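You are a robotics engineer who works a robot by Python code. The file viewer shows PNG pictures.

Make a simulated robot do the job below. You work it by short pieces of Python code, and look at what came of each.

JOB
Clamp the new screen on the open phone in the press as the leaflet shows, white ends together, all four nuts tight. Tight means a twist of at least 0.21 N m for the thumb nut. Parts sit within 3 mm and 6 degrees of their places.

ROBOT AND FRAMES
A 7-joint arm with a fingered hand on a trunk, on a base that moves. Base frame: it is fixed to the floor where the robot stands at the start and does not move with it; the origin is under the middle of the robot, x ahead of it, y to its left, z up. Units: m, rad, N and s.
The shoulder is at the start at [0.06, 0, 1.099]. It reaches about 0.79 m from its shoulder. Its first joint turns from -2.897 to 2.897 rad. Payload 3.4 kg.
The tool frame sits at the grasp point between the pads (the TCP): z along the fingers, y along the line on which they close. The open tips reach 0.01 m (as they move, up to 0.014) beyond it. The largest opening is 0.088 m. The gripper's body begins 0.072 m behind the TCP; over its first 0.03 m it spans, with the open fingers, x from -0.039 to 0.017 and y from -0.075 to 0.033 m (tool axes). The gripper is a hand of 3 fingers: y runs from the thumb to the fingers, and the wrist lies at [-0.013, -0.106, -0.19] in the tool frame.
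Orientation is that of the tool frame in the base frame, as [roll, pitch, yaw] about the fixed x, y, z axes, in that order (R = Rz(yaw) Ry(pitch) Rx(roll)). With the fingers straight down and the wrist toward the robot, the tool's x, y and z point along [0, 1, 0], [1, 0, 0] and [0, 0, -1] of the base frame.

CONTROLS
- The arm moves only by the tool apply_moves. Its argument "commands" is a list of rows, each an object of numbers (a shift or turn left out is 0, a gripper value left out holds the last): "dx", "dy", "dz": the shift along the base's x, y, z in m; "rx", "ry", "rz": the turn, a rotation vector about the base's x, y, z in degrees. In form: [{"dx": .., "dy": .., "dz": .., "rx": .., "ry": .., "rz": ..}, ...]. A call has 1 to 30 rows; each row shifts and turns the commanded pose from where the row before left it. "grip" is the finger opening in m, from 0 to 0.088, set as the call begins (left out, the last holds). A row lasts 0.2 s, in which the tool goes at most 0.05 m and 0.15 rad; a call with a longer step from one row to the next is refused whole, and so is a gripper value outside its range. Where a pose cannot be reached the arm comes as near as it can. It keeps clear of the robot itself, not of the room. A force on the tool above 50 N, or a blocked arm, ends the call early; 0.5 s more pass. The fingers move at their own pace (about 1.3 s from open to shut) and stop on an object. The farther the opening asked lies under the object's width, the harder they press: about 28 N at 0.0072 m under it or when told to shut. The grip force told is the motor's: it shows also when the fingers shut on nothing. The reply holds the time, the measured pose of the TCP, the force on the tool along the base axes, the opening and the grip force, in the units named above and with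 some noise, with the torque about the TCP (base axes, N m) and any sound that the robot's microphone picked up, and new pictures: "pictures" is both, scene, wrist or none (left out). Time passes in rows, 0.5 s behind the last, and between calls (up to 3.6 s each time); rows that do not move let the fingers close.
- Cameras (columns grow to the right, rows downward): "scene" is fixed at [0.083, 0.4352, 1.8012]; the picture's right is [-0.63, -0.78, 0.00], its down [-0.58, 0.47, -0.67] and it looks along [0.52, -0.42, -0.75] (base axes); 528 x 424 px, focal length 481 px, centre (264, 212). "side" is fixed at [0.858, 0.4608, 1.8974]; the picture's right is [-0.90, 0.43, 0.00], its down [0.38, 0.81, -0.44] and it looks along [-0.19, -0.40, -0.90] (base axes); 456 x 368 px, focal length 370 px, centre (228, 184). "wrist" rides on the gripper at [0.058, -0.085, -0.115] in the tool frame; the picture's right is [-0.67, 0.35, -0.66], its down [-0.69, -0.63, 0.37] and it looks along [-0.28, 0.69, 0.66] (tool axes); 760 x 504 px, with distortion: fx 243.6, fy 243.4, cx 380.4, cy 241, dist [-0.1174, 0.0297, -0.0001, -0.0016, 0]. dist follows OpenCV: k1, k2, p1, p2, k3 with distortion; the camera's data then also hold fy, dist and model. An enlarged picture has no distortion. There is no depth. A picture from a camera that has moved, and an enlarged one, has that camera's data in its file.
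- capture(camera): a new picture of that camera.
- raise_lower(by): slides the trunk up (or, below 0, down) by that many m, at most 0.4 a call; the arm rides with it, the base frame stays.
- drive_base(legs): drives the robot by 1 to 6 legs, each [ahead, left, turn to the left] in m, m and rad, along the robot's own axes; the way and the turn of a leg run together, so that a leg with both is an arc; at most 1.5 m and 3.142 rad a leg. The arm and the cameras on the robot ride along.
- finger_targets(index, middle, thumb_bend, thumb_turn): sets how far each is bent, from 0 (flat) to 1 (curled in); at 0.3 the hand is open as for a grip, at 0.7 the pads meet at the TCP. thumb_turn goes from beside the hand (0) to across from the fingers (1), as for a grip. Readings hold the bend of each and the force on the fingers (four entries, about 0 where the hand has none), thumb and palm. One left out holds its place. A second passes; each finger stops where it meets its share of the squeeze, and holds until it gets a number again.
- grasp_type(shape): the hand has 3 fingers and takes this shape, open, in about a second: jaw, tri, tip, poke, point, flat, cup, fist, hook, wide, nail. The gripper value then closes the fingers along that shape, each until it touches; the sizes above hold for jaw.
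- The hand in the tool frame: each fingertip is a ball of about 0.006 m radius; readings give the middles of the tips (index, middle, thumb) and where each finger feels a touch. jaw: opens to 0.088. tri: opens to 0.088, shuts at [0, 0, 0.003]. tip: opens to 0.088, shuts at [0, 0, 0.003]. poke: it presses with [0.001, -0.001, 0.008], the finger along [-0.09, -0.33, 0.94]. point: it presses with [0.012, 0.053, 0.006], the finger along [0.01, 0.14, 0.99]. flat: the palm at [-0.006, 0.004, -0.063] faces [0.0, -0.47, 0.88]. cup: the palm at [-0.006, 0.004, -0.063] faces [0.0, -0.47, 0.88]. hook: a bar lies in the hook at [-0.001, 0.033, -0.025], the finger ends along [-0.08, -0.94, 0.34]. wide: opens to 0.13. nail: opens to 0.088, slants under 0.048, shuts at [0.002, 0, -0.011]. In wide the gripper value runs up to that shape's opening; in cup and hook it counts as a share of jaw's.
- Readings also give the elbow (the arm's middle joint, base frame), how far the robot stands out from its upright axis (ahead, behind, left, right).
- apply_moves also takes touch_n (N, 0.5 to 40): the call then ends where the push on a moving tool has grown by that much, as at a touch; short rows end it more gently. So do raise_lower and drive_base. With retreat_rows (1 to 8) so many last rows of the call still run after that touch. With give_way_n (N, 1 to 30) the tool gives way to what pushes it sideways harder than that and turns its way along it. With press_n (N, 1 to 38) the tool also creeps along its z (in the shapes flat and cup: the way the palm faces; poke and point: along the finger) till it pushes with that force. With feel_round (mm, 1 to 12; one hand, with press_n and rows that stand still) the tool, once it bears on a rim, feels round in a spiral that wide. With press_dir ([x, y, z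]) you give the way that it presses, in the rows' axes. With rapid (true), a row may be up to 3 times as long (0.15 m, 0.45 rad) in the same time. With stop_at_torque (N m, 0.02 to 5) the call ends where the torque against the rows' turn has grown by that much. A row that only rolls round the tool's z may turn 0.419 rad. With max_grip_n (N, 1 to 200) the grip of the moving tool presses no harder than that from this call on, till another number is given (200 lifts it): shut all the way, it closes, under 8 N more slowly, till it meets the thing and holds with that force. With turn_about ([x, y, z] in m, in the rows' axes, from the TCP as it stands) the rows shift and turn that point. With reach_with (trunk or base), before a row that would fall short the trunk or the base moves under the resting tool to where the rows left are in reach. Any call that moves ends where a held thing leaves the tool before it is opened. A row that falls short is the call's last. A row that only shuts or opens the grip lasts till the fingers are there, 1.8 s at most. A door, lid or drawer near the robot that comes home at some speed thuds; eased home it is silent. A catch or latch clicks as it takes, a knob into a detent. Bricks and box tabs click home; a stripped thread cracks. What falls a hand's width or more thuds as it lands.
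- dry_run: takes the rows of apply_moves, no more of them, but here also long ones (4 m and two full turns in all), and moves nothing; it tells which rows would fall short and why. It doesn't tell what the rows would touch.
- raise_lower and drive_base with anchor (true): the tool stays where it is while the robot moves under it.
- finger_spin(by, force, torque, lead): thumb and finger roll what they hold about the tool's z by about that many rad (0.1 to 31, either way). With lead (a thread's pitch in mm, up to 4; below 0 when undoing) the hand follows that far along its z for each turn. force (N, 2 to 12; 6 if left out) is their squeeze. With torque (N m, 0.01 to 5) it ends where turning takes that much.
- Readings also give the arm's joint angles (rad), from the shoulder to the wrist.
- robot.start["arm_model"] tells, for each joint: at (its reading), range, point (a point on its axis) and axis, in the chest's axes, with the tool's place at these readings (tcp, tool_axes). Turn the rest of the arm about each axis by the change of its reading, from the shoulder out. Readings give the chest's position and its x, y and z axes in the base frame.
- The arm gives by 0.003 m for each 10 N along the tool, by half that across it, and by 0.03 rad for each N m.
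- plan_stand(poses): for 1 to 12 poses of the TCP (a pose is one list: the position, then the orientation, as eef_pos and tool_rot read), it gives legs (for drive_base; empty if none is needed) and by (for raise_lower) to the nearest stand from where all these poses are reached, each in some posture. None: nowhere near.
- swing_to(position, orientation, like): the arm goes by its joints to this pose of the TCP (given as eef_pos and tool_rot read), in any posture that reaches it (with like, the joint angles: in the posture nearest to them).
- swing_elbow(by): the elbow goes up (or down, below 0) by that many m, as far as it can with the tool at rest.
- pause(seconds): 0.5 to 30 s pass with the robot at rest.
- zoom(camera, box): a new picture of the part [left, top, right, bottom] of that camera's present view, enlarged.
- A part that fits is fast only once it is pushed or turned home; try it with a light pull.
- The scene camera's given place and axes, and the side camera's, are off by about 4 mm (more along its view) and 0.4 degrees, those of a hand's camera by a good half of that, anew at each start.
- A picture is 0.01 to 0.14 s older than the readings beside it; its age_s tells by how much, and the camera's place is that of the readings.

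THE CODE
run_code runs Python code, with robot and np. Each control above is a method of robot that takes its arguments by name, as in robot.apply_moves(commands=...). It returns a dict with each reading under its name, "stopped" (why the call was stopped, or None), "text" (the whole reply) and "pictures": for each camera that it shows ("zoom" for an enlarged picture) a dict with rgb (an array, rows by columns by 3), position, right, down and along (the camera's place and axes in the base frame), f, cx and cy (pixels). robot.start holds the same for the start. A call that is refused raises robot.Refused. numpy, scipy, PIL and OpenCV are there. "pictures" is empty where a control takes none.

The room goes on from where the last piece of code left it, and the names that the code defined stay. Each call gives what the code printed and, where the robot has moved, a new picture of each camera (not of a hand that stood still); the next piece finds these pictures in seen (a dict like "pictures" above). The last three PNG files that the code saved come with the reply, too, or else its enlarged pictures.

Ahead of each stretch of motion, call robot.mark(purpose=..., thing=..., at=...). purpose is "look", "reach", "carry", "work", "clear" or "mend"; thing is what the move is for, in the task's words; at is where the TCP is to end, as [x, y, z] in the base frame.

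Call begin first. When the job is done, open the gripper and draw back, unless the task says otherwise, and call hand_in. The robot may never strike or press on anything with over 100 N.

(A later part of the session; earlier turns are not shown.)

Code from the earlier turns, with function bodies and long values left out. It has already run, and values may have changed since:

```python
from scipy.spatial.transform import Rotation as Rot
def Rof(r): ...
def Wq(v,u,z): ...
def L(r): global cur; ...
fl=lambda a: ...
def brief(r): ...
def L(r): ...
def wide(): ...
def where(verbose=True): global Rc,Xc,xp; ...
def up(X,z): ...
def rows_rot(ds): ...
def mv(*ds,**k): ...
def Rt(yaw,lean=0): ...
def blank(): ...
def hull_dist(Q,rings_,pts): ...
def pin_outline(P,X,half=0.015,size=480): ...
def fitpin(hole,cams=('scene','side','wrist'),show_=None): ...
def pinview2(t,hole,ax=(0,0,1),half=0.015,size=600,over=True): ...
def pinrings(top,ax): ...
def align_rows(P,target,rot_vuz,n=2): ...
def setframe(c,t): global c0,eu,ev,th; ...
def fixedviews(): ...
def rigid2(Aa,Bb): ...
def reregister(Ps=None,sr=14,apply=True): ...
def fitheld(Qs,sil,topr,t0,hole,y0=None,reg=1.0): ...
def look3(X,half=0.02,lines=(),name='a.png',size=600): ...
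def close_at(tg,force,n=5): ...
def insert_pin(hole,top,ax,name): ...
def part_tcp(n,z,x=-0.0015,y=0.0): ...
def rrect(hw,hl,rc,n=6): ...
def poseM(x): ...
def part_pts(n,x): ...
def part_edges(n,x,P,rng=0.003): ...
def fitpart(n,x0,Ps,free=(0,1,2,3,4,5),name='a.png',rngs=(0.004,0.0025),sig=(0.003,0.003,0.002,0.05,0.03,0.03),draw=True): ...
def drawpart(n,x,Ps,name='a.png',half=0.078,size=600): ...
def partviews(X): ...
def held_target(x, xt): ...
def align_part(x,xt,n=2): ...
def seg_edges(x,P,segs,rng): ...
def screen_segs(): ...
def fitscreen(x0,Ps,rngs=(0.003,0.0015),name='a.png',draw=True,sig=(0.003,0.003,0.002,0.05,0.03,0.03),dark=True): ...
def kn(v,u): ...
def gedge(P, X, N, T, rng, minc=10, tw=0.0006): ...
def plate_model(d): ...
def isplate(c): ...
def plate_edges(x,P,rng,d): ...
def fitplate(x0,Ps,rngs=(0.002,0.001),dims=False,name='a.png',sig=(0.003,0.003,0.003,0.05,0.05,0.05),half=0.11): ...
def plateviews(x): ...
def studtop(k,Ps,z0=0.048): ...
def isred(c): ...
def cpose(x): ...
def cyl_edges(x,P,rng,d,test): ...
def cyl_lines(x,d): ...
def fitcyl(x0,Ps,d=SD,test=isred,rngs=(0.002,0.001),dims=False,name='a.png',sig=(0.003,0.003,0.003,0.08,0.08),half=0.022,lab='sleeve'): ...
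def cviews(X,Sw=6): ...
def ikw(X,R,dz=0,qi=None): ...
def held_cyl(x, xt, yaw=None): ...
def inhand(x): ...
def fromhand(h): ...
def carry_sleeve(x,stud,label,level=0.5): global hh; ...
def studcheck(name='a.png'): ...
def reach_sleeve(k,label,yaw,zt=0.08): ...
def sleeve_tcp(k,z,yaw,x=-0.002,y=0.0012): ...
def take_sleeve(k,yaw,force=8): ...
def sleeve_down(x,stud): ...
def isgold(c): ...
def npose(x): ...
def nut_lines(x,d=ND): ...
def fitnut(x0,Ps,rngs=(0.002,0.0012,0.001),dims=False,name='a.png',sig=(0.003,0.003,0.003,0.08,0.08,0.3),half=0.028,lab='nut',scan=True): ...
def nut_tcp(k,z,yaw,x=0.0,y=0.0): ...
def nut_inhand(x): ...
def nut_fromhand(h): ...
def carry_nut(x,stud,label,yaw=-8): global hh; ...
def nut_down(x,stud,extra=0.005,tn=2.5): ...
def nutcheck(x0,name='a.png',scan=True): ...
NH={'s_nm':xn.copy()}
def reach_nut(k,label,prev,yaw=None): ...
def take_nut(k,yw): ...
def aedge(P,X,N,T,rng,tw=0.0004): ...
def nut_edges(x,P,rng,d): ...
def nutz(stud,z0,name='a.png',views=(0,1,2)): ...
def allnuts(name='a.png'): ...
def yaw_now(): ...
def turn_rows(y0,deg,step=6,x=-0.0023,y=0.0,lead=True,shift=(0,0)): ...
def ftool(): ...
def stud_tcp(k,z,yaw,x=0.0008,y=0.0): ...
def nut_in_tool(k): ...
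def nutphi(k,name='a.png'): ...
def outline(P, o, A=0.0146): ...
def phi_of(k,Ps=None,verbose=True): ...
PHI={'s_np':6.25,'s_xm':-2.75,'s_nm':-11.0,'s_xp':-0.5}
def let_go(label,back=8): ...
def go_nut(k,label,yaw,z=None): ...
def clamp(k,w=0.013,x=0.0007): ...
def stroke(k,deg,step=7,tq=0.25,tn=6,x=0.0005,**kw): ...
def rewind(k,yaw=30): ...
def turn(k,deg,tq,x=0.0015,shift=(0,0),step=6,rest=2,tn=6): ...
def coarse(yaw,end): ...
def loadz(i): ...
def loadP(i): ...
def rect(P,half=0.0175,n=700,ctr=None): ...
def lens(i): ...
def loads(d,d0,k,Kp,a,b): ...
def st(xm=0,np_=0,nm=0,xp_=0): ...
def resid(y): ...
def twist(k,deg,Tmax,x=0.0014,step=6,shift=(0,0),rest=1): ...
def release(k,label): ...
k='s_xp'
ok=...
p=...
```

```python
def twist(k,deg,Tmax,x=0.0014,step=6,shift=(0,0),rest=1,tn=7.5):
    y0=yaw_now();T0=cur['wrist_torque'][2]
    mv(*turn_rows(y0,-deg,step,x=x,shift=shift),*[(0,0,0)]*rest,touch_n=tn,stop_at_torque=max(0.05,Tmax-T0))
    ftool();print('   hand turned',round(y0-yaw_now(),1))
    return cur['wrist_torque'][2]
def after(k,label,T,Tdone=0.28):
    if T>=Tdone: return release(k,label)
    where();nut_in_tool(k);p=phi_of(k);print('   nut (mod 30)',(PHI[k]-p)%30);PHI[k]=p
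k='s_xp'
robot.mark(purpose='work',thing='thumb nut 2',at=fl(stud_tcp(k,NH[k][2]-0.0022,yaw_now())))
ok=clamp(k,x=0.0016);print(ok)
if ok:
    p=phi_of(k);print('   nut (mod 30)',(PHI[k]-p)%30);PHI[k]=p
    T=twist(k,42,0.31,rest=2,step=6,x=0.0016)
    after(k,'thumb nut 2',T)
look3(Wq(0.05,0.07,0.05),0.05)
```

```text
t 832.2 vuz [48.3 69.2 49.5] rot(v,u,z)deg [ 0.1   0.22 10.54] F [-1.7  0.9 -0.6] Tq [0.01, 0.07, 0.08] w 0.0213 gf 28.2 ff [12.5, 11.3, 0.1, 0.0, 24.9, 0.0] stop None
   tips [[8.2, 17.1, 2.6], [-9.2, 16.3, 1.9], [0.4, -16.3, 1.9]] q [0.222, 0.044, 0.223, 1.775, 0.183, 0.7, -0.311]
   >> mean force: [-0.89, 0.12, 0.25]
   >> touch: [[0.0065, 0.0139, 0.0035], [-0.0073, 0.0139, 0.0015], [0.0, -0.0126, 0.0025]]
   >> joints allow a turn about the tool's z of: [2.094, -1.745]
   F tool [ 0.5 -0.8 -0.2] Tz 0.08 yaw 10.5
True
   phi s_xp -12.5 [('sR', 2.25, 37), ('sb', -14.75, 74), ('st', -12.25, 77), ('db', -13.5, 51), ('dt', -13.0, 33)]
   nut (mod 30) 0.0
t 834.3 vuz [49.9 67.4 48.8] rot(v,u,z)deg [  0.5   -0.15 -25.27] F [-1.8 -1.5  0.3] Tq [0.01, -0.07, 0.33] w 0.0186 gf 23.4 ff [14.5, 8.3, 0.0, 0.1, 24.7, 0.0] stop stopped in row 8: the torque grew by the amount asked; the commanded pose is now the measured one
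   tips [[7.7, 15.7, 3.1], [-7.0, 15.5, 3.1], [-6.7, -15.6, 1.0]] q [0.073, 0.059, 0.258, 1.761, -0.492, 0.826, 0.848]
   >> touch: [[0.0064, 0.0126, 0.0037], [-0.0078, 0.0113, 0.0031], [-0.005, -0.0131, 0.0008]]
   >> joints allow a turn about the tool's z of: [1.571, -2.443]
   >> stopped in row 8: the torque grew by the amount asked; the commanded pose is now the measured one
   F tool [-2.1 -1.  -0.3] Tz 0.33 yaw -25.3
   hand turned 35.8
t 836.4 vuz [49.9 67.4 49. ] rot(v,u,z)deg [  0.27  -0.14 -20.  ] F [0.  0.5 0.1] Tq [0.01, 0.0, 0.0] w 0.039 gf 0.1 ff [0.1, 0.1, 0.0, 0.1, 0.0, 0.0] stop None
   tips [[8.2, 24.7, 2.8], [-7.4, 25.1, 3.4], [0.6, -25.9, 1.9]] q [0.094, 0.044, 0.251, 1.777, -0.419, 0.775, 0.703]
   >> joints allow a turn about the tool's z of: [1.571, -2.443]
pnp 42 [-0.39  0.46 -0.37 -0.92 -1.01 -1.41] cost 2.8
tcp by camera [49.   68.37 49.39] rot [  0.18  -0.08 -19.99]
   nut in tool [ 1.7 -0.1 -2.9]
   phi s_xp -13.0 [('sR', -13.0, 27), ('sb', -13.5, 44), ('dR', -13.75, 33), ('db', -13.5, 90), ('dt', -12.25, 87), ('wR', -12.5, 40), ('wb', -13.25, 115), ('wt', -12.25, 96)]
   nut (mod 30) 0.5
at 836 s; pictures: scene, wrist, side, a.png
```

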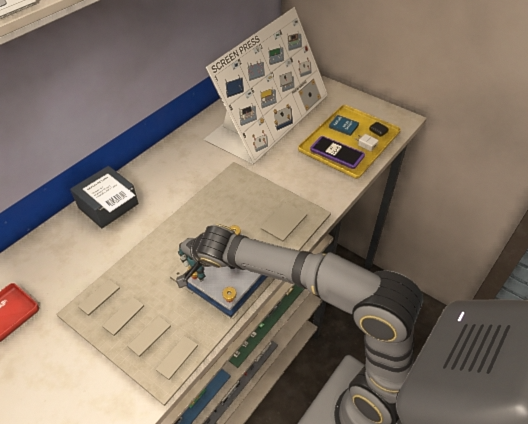

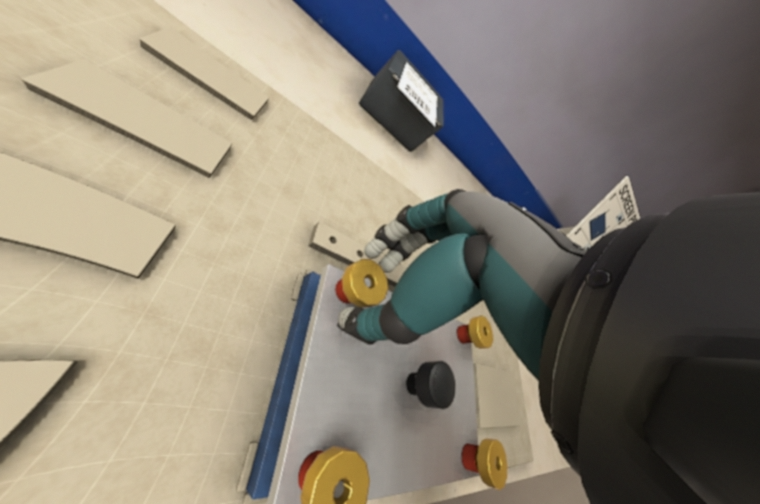

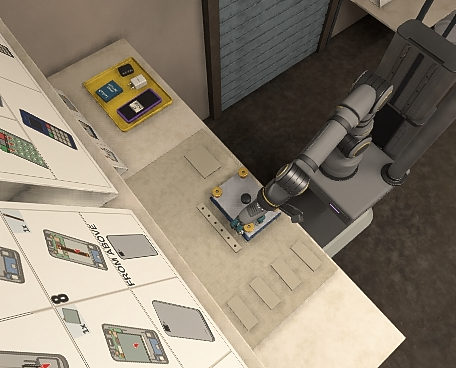

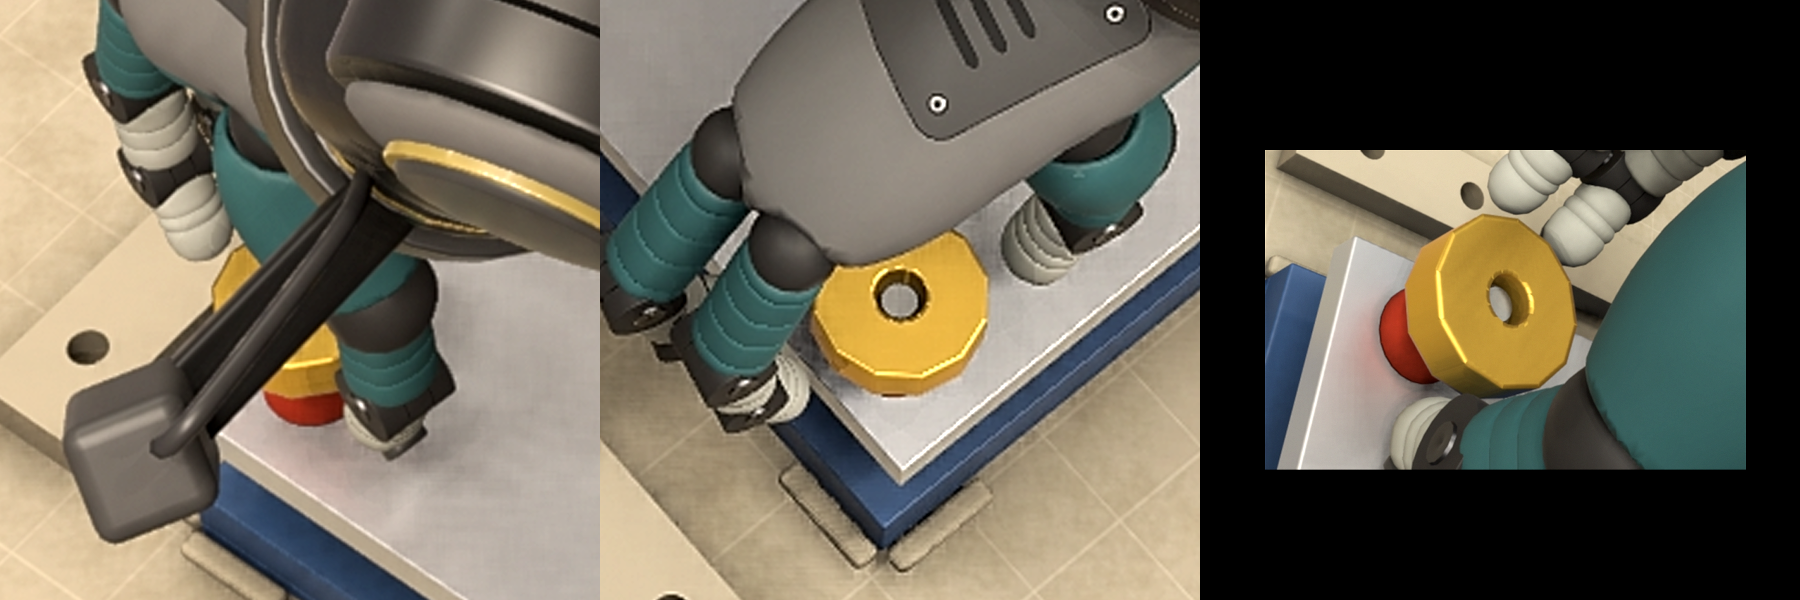

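```python
k='s_np'
go_nut(k,'thumb nut 3',62)
ok=cur['stopped'] is None and max(cur['finger forces'])<1.5
p=phi_of(k);print(PHI[k]);PHI[k]=p
if ok:
    robot.mark(purpose='work',thing='thumb nut 3',at=fl(stud_tcp(k,NH[k][2]-0.0022,62)))
    ok=clamp(k,w=0.0105,x=0.0016);print(ok)
    where();nut_in_tool(k);p=phi_of(k);PHI[k]=p
look3(Wq(-0.05,0.07,0.05),0.05)
```

```text
t 842.0 vuz [-49.1  70.9  49.9] rot(v,u,z)deg [-0.26  0.31 61.82] F [ 0.1 -0.   0.4] Tq [0.01, -0.03, 0.02] w 0.039 gf 0.0 ff [0.1, 0.1, 0.0, 0.0, 0.0, 0.0] stop None
   tips [[8.2, 24.7, 2.8], [-7.4, 25.1, 3.4], [0.6, -25.9, 1.9]] q [0.126, -0.058, -0.079, 1.883, 0.658, 1.21, -1.513]
   >> joints allow a turn about the tool's z of: [3.491, -1.571]
pnp 30 [ 0.39 -1.74 -0.35  1.34 -3.43 -1.16] cost 7.7
tcp by camera [-48.52  69.25  49.67] rot [-0.36  0.29 61.93]
   nut in tool [ 2.1 -0.3 -2.5]
   phi s_np -5.25 [('sR', -5.0, 89), ('sb', -5.5, 123), ('st', -5.25, 99), ('db', -5.25, 70), ('dt', -4.25, 50), ('wR', -6.75, 131), ('wb', -3.75, 105)]
-5.0
t 843.7 vuz [-48.5  69.   49.7] rot(v,u,z)deg [-0.18  0.42 61.88] F [ 2.7 -1.   0.5] Tq [0.03, -0.01, -0.05] w 0.0188 gf 27.6 ff [14.1, 16.4, 0.1, 0.0, 25.0, 0.0] stop None
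   tips [[6.0, 16.4, 3.2], [-5.5, 15.3, 2.9], [-1.2, -16.6, 1.6]] q [0.126, -0.059, -0.08, 1.885, 0.658, 1.21, -1.513]
   >> mean force: [3.09, -0.19, -0.04]
   >> touch: [[0.0055, 0.0129, 0.0022], [-0.0047, 0.0118, 0.0035], [-0.0008, -0.0146, 0.0027]]
   >> joints allow a turn about the tool's z of: [3.491, -1.571]
   F tool [-3.   0.5  0. ] Tz -0.05 yaw 61.9
True
pnp 31 [-0.3  -0.49 -1.23  0.38 -2.32  0.69] cost 5.6
tcp by camera [-48.58  68.46  49.49] rot [-0.34  0.28 61.82]
   nut in tool [ 2.4  0.4 -2.7]
   phi s_np -5.0 [('sR', -4.5, 64), ('sb', -5.25, 92), ('st', -5.5, 61), ('db', -10.75, 12), ('wR', 11.0, 32), ('wb', -4.0, 94)]
at 844 s; pictures: scene, wrist, side, a.png
```

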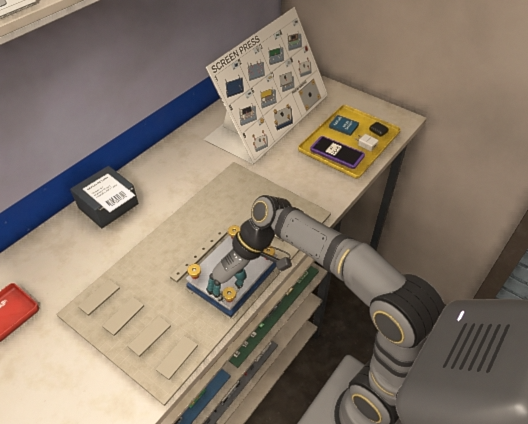

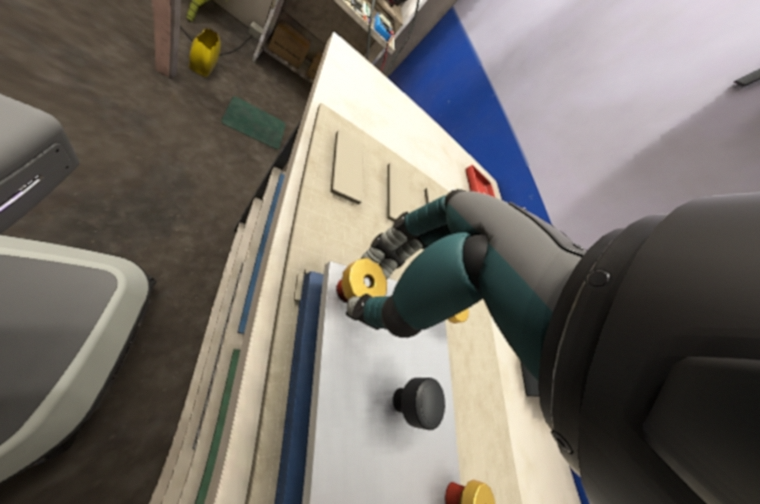

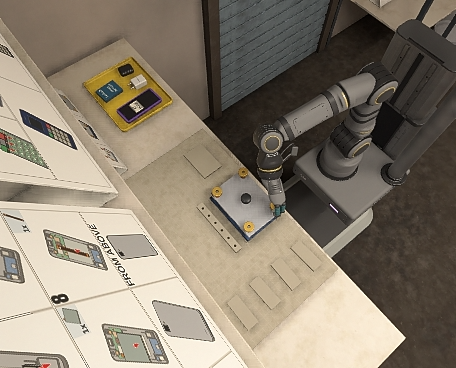

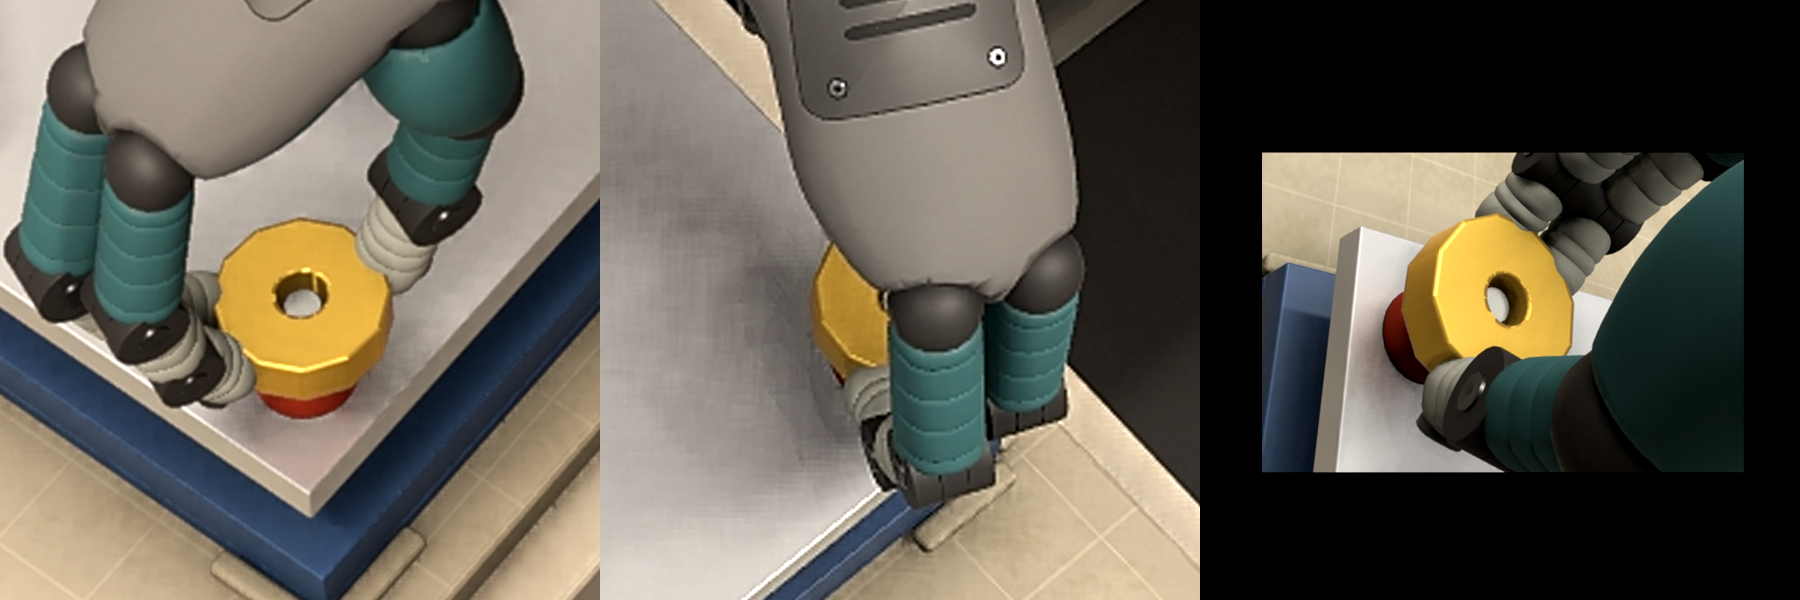

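```python
k='s_np'
T=twist(k,45,0.35,rest=1,step=5,x=0.0016,shift=(-0.0004,0.0))
p=phi_of(k);print('   nut (mod 30) under twist',(PHI[k]-p)%30)
lag=cur['fingertips'][2][0]
if cur['stopped'] or lag<-0.005 or lag>0.003: release(k,'thumb nut 3')
else: where();nut_in_tool(k);PHI[k]=p
look3(Wq(-0.05,0.07,0.05),0.05)
```

```text
t 846.0 vuz [-47.9  66.4  51. ] rot(v,u,z)deg [ 0.14 -0.05 34.32] F [  7.6 -11.6   0.1] Tq [0.05, -0.01, 0.18] w 0.0167 gf 24.1 ff [13.4, 4.3, 0.1, 0.1, 24.0, 0.1] stop stopped in row 7: the torque grew by the amount asked; the commanded pose is now the measured one
   tips [[9.1, 16.0, 3.2], [-8.7, 10.3, 2.2], [-3.9, -16.4, 0.7]] q [0.145, -0.232, -0.009, 2.058, 0.565, 0.904, -1.037]
   >> touch: [[0.0081, 0.0131, 0.0024], [-0.0064, 0.0077, 0.0018], [-0.0018, -0.0134, 0.002]]
   >> joints allow a turn about the tool's z of: [3.142, -1.92]
   >> stopped in row 7: the torque grew by the amount asked; the commanded pose is now the measured one
   F tool [-13.9  -0.2  -0.1] Tz 0.18 yaw 34.3
   hand turned 27.6
   phi s_np -5.0 [('sR', -4.25, 57), ('sb', -5.25, 105), ('st', -5.5, 87), ('wR', -13.0, 48), ('wb', 0.75, 52)]
   nut (mod 30) under twist 0.0
t 848.4 vuz [-49.6  68.3  50.8] rot(v,u,z)deg [ 0.35 -0.1  40.16] F [-0.5  0.1  0.2] Tq [0.02, 0.0, 0.01] w 0.0377 gf 0.1 ff [0.0, 0.0, 0.0, 0.0, 0.1, 0.0] stop None
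   tips [[7.1, 25.7, 3.7], [-6.4, 24.7, 2.9], [0.3, -26.0, 2.8]] q [0.129, -0.206, -0.038, 2.033, 0.602, 0.967, -1.15]
   >> joints allow a turn about the tool's z of: [3.142, -1.92]
pnp 39 [-1.37 -1.37 -0.18  0.11 -2.18 -3.55] cost 8.0
tcp by camera [-49.86  68.48  49.87] rot [ 0.22 -0.16 40.02]
   nut in tool [ 1.5  0.5 -2.3]
   phi s_np -5.0 [('sR', -4.0, 44), ('sb', -6.25, 117), ('st', -4.75, 87), ('wR', -5.25, 133), ('wb', -4.75, 111), ('wt', -5.25, 66)]
   nut (mod 30) 0.0
at 848 s; pictures: scene, wrist, side, a.png
```

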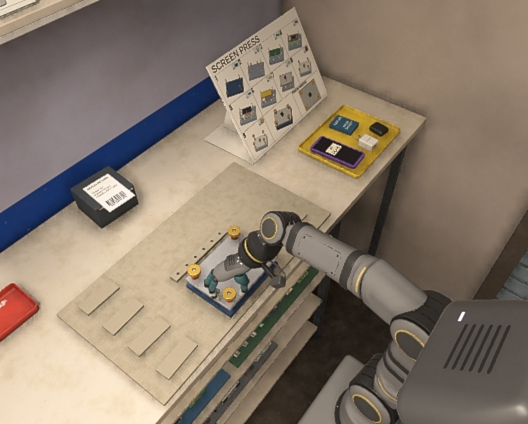

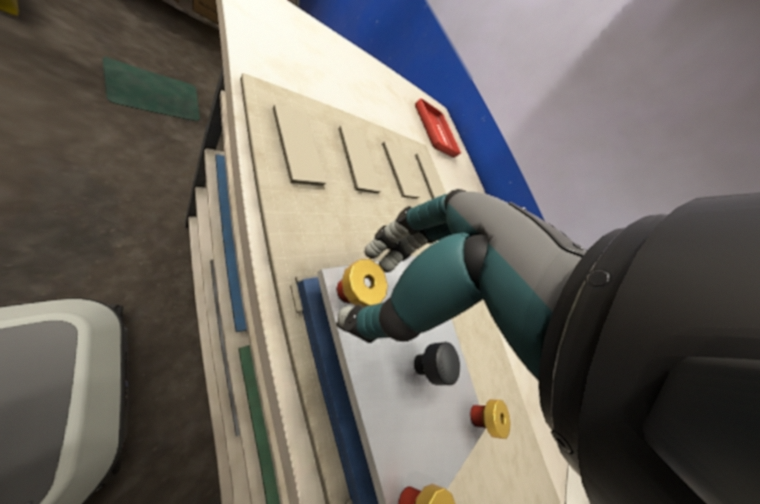

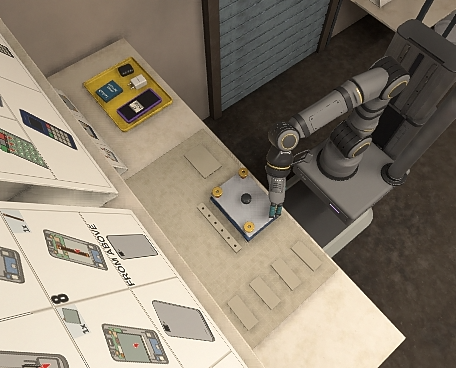

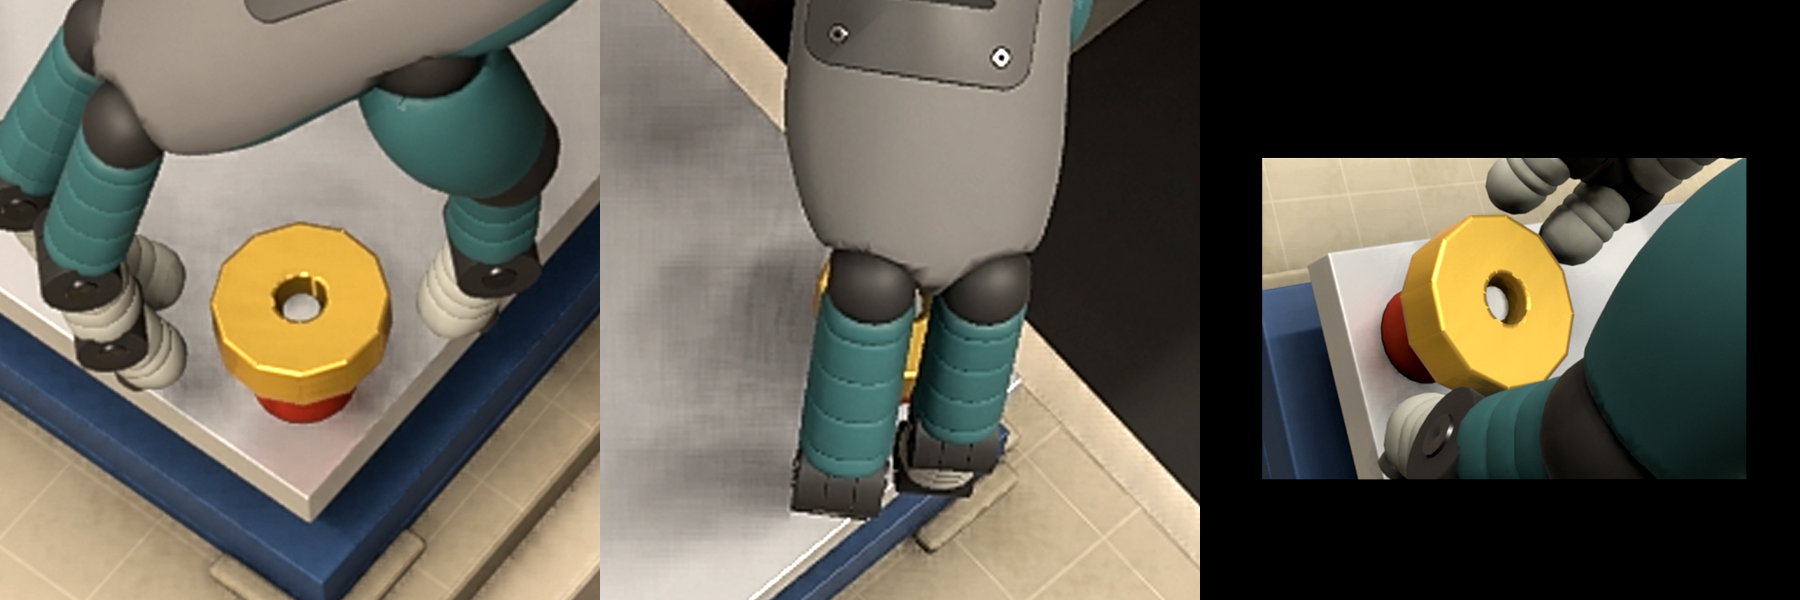

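```python
reregister(sr=6);where();k='s_np';nut_in_tool(k)
p=phi_of(k);PHI[k]=p
robot.mark(purpose='work',thing='thumb nut 3',at=fl(stud_tcp(k,NH[k][2]-0.0022,yaw_now())))
ok=clamp(k,x=0.0010);print(ok)
if ok:
    T=twist(k,36,0.33,rest=2,step=6,x=0.0010,tn=6)
    lag=cur['fingertips'][2][0]
    if cur['stopped'] or lag<-0.005 or lag>0.003 or T>0.3: release(k,'thumb nut 3')
    else: after(k,'thumb nut 3',T,Tdone=1)
look3(Wq(-0.05,0.07,0.05),0.05)
```

```text
mat shift [-0.24  0.38] deg -0.023 n 247 247 err 0.33
pnp 39 [-1.7  -1.02 -0.17  0.19 -2.19 -3.93] cost 9.8
tcp by camera [-49.87  68.47  49.88] rot [ 0.23 -0.16 40.02]
   nut in tool [ 1.5  0.5 -2.3]
   phi s_np -5.0 [('sR', -4.5, 55), ('sb', -5.5, 113), ('st', -5.0, 95), ('wR', -5.25, 133), ('wb', -4.75, 115), ('wt', -5.0, 66)]
t 849.9 vuz [-52.   69.9  49.3] rot(v,u,z)deg [ 0.36  0.03 40.47] F [-3.7 -0.4  0.6] Tq [0.02, 0.01, 0.02] w 0.0197 gf 26.6 ff [10.9, 11.4, 0.0, 0.0, 25.3, 0.0] stop None
   tips [[6.7, 15.5, 3.2], [-7.1, 15.7, 2.7], [-0.2, -16.8, 1.9]] q [0.127, -0.206, -0.037, 2.035, 0.602, 0.967, -1.15]
   >> mean force: [-3.55, -1.67, -0.18]
   >> touch: [[0.0045, 0.0131, 0.0034], [-0.0076, 0.0132, 0.0034], [-0.0004, -0.0133, 0.0024]]
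   >> joints allow a turn about the tool's z of: [3.142, -1.92]
   F tool [ 1.9 -3.4  0.2] Tz 0.02 yaw 40.5
True
t 851.8 vuz [-49.6  68.8  50. ] rot(v,u,z)deg [ 0.36 -0.36  4.32] F [-0.9 -2.7  0. ] Tq [0.02, -0.05, 0.27] w 0.0189 gf 21.8 ff [11.9, 7.4, 0.0, 0.0, 22.8, 0.0] stop None
   tips [[8.5, 14.8, 3.0], [-8.0, 15.7, 2.3], [-7.1, -16.0, 1.1]] q [0.304, -0.372, 0.269, 2.168, 0.267, 0.7, -0.264]
   >> mean force: [-0.78, -2.35, 0.01]
   >> touch: [[0.006, 0.0122, 0.0033], [-0.0067, 0.0116, 0.0028], [-0.0062, -0.0129, 0.0014]]
   >> joints allow a turn about the tool's z of: [2.618, -2.443]
   F tool [-2.  -1.5 -0. ] Tz 0.27 yaw 4.3
   hand turned 36.2
t 853.7 vuz [-50.6  69.6  50.5] rot(v,u,z)deg [ 0.53 -0.1   9.99] F [ 0.1  0.4 -0.5] Tq [0.03, -0.01, 0.03] w 0.0378 gf 0.0 ff [0.1, 0.0, 0.0, 0.1, 0.1, 0.0] stop None
   tips [[6.5, 25.3, 3.4], [-8.1, 25.3, 2.5], [-0.2, -26.0, 3.3]] q [0.25, -0.353, 0.195, 2.155, 0.332, 0.723, -0.419]
   >> joints allow a turn about the tool's z of: [2.618, -2.443]
pnp 46 [-0.1  -1.37  0.49 -1.04 -0.42 -3.15] cost 8.8
tcp by camera [-50.43  69.56  49.99] rot [ 0.26 -0.16  9.81]
   nut in tool [ 0.4  0.  -2.2]
   phi s_np -5.0 [('sR', -3.5, 54), ('sb', -5.5, 126), ('st', -5.0, 90), ('db', -2.5, 22), ('dt', -5.75, 44), ('wR', -4.5, 126), ('wb', -5.75, 107), ('wt', -4.75, 68)]
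   nut (mod 30) 0.0
at 854 s; pictures: scene, wrist, side, a.png
```

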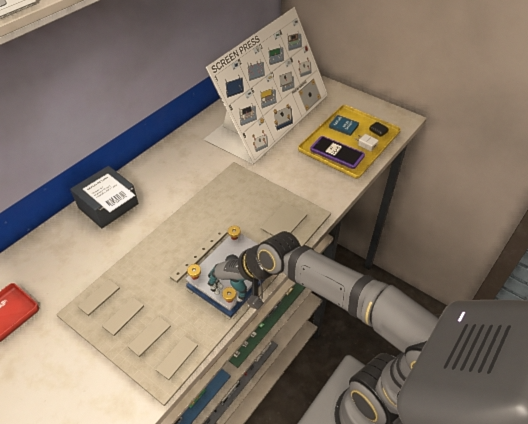

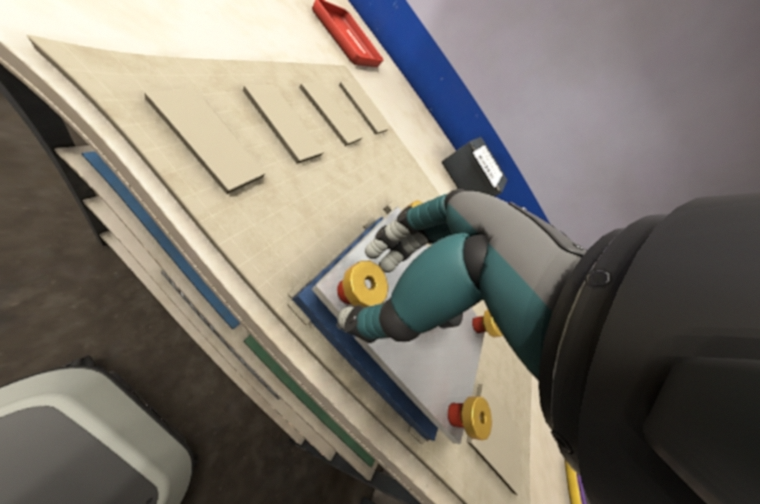

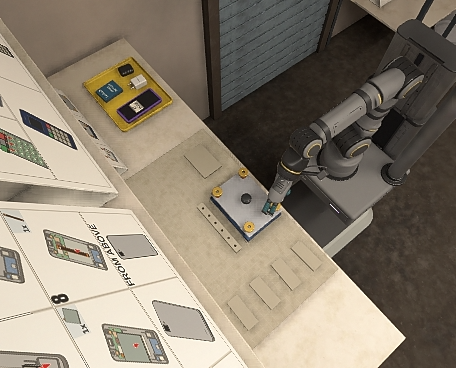

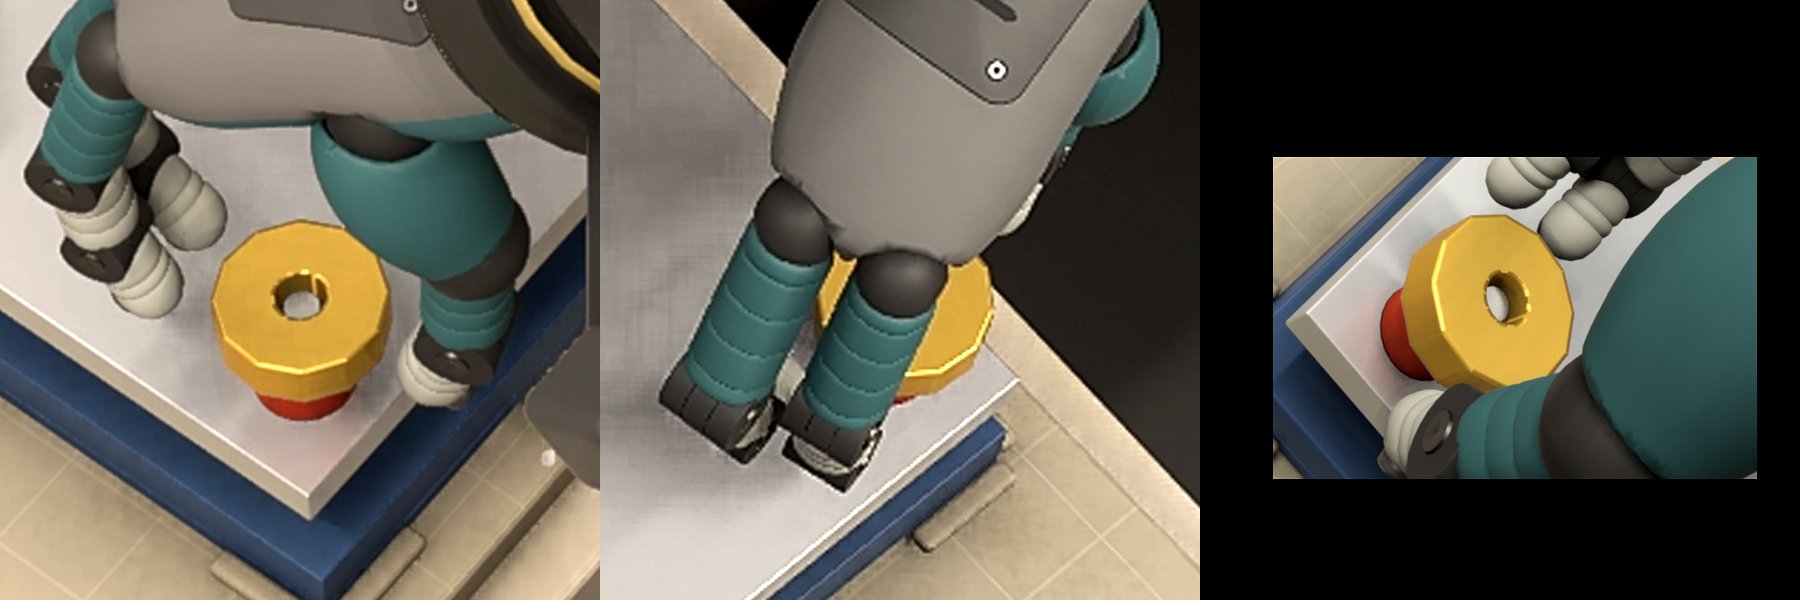

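```python
k='s_np';yaw=4.0
tg=stud_tcp(k,NH[k][2]-0.0022,yaw,x=0.0008);d=tg-Xc
rv=np.degrees(Rot.from_matrix(Rt(yaw)@Rof(cur).T).as_rotvec())
robot.mark(purpose='work',thing='thumb nut 3',at=fl(tg))
r=L(robot.apply_moves(commands=[dict(dx=float(d[0]),dy=float(d[1]),dz=float(d[2]),rx=float(rv[0]),ry=float(rv[1]),rz=float(rv[2]))]+[{'dx':0.0}]*5,grip=0.0108,pictures='none'));brief(r);ftool()
where();nut_in_tool(k);p=phi_of(k)
look3(Wq(-0.05,0.07,0.05),0.05)
```

```text
t 855.0 vuz [-53.2  70.2  49.2] rot(v,u,z)deg [-0.29  0.14  4.03] F [-2.2  1.6  0.1] Tq [0.03, 0.05, 0.01] w 0.0199 gf 28.4 ff [12.5, 12.4, 0.0, 0.0, 24.8, 0.1] stop None
   tips [[6.9, 16.0, 2.9], [-8.3, 16.1, 2.2], [-0.5, -17.3, 1.3]] q [0.305, -0.374, 0.279, 2.164, 0.248, 0.707, -0.243]
   >> mean force: [-2.19, -0.12, 0.22]
   >> touch: [[0.0052, 0.0145, 0.0026], [-0.0069, 0.013, 0.0028], [-0.0017, -0.0127, 0.0016]]
   >> joints allow a turn about the tool's z of: [2.618, -2.443]
   F tool [ 0.6 -2.1 -0.2] Tz 0.01 yaw 4.0
pnp 46 [-1.04  0.85  0.21 -0.18 -3.13 -0.15] cost 4.7
tcp by camera [-52.    69.71  49.35] rot [-0.45  0.12  4.09]
   nut in tool [ 0.1  1.5 -2.9]
   phi s_np -5.5 [('sR', -4.0, 31), ('sb', -5.75, 89), ('st', -5.25, 95), ('db', -1.0, 30), ('dt', -5.5, 50), ('wR', -6.5, 43), ('wb', -6.5, 73), ('wt', -5.0, 81)]
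at 855 s; pictures: scene, wrist, side, a.png
```

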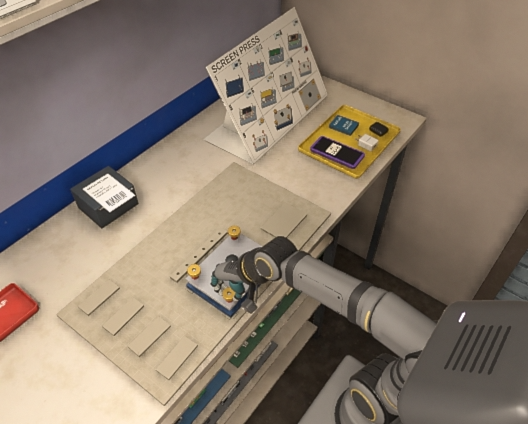

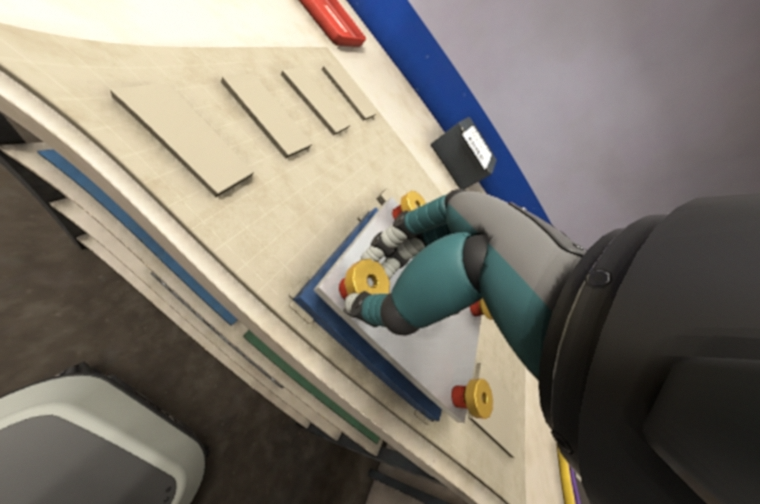

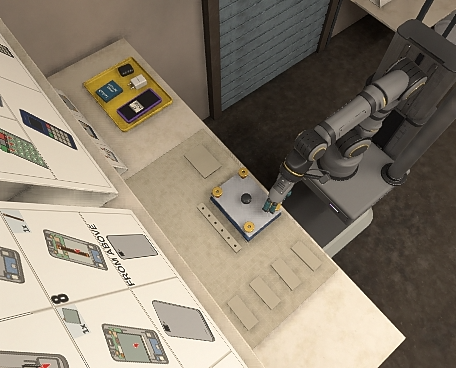

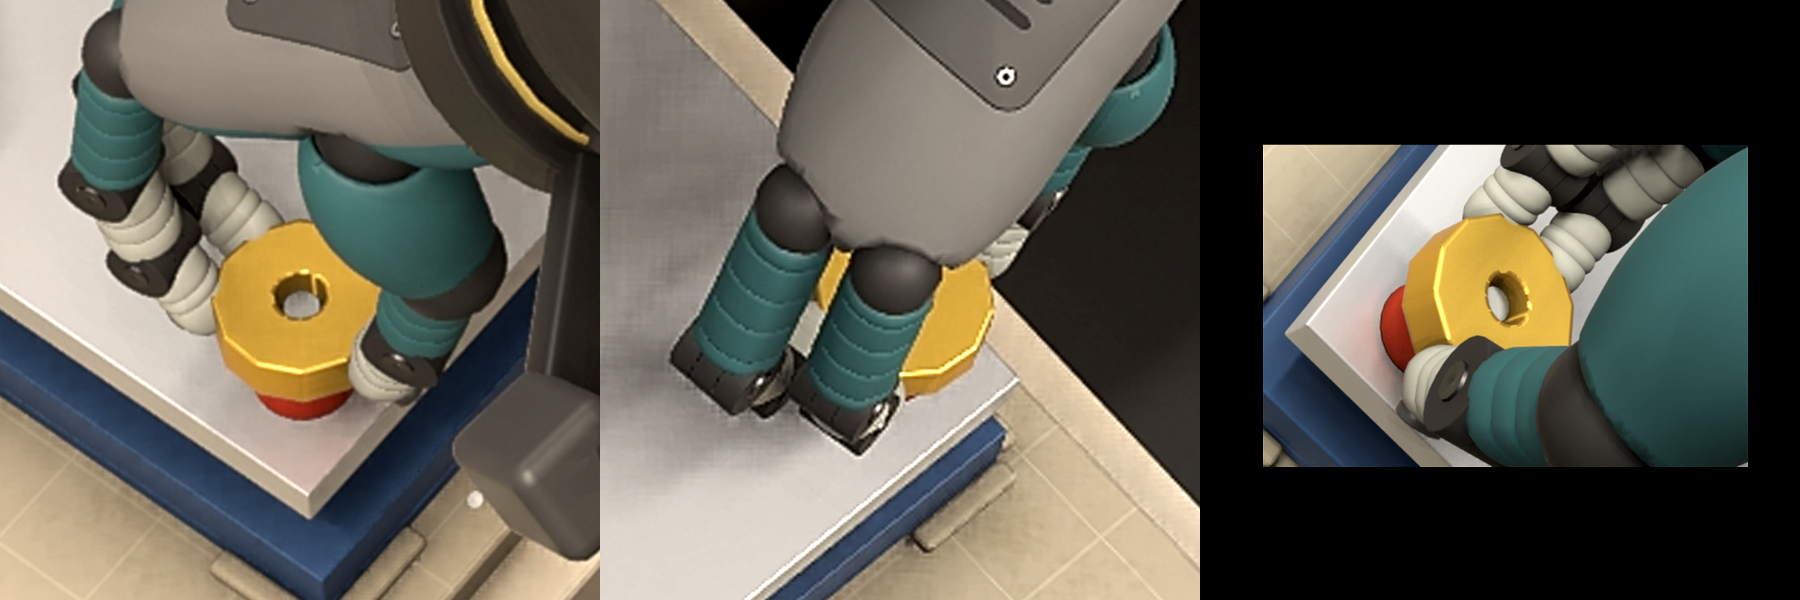

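```python
k='s_np'
print(robot.dry_run(commands=rows_rot(turn_rows(yaw_now(),-35,7,x=0.0005)))['text'])
T=twist(k,35,0.37,rest=0,step=7,x=0.0005,tn=7)
lag=cur['fingertips'][2][0]
if cur['stopped'] or lag<-0.004 or lag>0.003 or T>0.37: release(k,'thumb nut 3')
else: after(k,'thumb nut 3',T,Tdone=1)
look3(Wq(-0.05,0.07,0.05),0.05)
```

```text
every row is in reach
fingertips at the last pose, as now bent (base frame): [[0.573, 0.146, 0.921], [0.568, 0.132, 0.922], [0.539, 0.149, 0.922]]
t 856.5 vuz [-50.6  73.8  49.3] rot(v,u,z)deg [ -0.22   0.12 -15.22] F [-1.4  3.9  1. ] Tq [0.01, -0.01, 0.2] w 0.0175 gf 28.2 ff [13.5, 13.9, 0.0, 0.0, 25.4, 0.0] stop stopped in row 5: the force on the tool changed by as much as was asked; the commanded pose now lies on the row's line, as far along as the tool got
   tips [[8.2, 13.8, 3.4], [-7.2, 18.1, 2.8], [-4.5, -16.8, 2.3]] q [0.499, -0.415, 0.548, 2.152, 0.028, 0.731, 0.307]
   >> touch: [[0.0064, 0.0125, 0.0032], [-0.0071, 0.015, 0.0025], [-0.0048, -0.0131, 0.0023]]
   >> joints allow a turn about the tool's z of: [2.269, -2.793]
   >> stopped in row 5: the force on the tool changed by as much as was asked; the commanded pose now lies on the row's line, as far along as the tool got
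   F tool [ 3.4 -2.3 -1. ] Tz 0.2 yaw -15.2
   hand turned 19.3
t 858.4 vuz [-51.5  71.9  49.9] rot(v,u,z)deg [-0.22  0.11 -9.77] F [ 0.4  0.2 -0.3] Tq [-0.01, -0.05, 0.0] w 0.039 gf 0.1 ff [0.1, 0.1, 0.0, 0.1, 0.0, 0.0] stop None
   tips [[7.9, 25.1, 2.9], [-7.3, 25.3, 3.4], [0.3, -26.1, 2.7]] q [0.433, -0.405, 0.464, 2.164, 0.08, 0.71, 0.159]
   >> joints allow a turn about the tool's z of: [2.269, -2.793]
pnp 45 [-0.55  0.35 -0.44 -1.21 -1.39 -2.27] cost 2.9
tcp by camera [-51.13  72.26  49.22] rot [-0.41  0.13 -9.8 ]
   nut in tool [-2.2  1.  -3. ]
   phi s_np -5.0 [('sR', -3.75, 31), ('sb', -6.0, 101), ('st', -5.0, 101), ('db', -4.25, 54), ('dt', -5.0, 65), ('wR', -5.5, 53), ('wb', -5.0, 118), ('wt', -4.5, 95)]
   nut (mod 30) 0.0
at 858 s; pictures: scene, wrist, side, a.png
```

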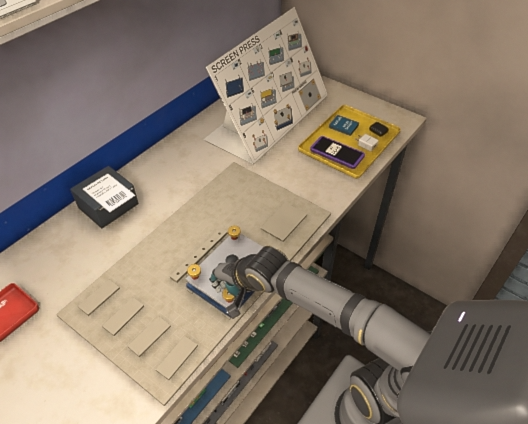

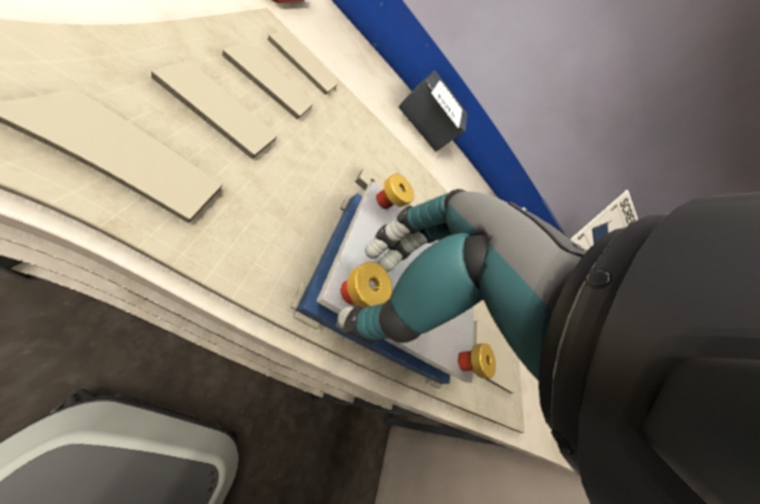

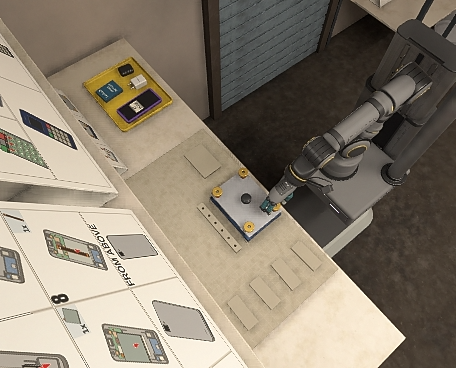

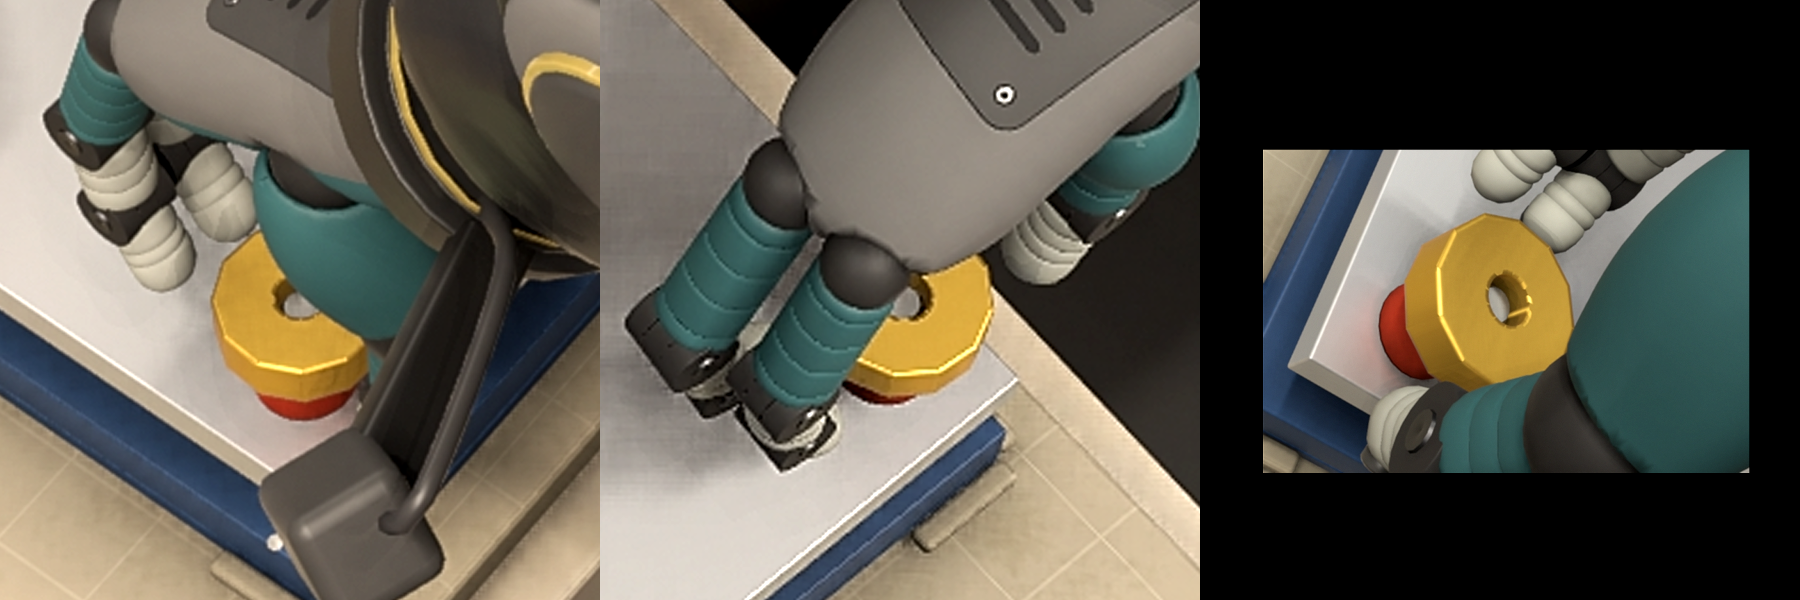

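```python
k='s_np'
ok=rewind(k,yaw=64);print(ok)
if ok:
    ok=clamp(k,w=0.0115,x=0.0007);print(ok)
    where();nut_in_tool(k)
look3(Wq(-0.05,0.07,0.05),0.05)
```

```text
t 861.1 vuz [-48.1  69.3  49.9] rot(v,u,z)deg [ 0.09  0.53 64.42] F [0.6 0.4 0.6] Tq [-0.02, -0.01, 0.01] w 0.0373 gf 0.0 ff [0.0, 0.1, 0.0, 0.0, 0.1, 0.1] stop None
   tips [[6.7, 24.5, 2.5], [-7.3, 25.3, 3.4], [-0.1, -25.0, 2.1]] q [0.038, -0.038, -0.168, 1.861, 0.658, 1.244, -1.545]
   >> joints allow a turn about the tool's z of: [3.665, -1.396]
pnp 28 [-0.41  0.25 -0.07  1.43 -2.34 -1.51] cost 4.9
tcp by camera [-48.59  69.26  50.59] rot [-0.01  0.3  64.38]
   nut in tool [ 2.  -0.2 -1.6]
True
t 862.4 vuz [-50.   69.1  50.2] rot(v,u,z)deg [ 0.18  0.51 64.19] F [ 2.7 -1.7  0.7] Tq [-0.01, 0.05, -0.06] w 0.0197 gf 28.1 ff [12.0, 13.4, 0.0, 0.0, 24.8, 0.1] stop None
   tips [[7.2, 16.2, 3.0], [-7.2, 14.9, 2.8], [-0.8, -16.8, 1.7]] q [0.038, -0.044, -0.168, 1.868, 0.658, 1.239, -1.543]
   >> mean force: [1.23, -1.79, 0.15]
   >> touch: [[0.0078, 0.0137, 0.0031], [-0.0054, 0.0128, 0.003], [0.001, -0.0142, 0.0014]]
   >> joints allow a turn about the tool's z of: [3.665, -1.396]
   F tool [-1.6 -1.5 -0.2] Tz -0.06 yaw 64.2
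True
pnp 26 [ 0.44 -1.46 -1.79  1.47 -2.3   0.32] cost 6.5
tcp by camera [-49.29  68.66  49.49] rot [ 0.03  0.34 64.27]
   nut in tool [ 1.7  0.6 -2.7]
at 862 s; pictures: scene, wrist, side, a.png
```

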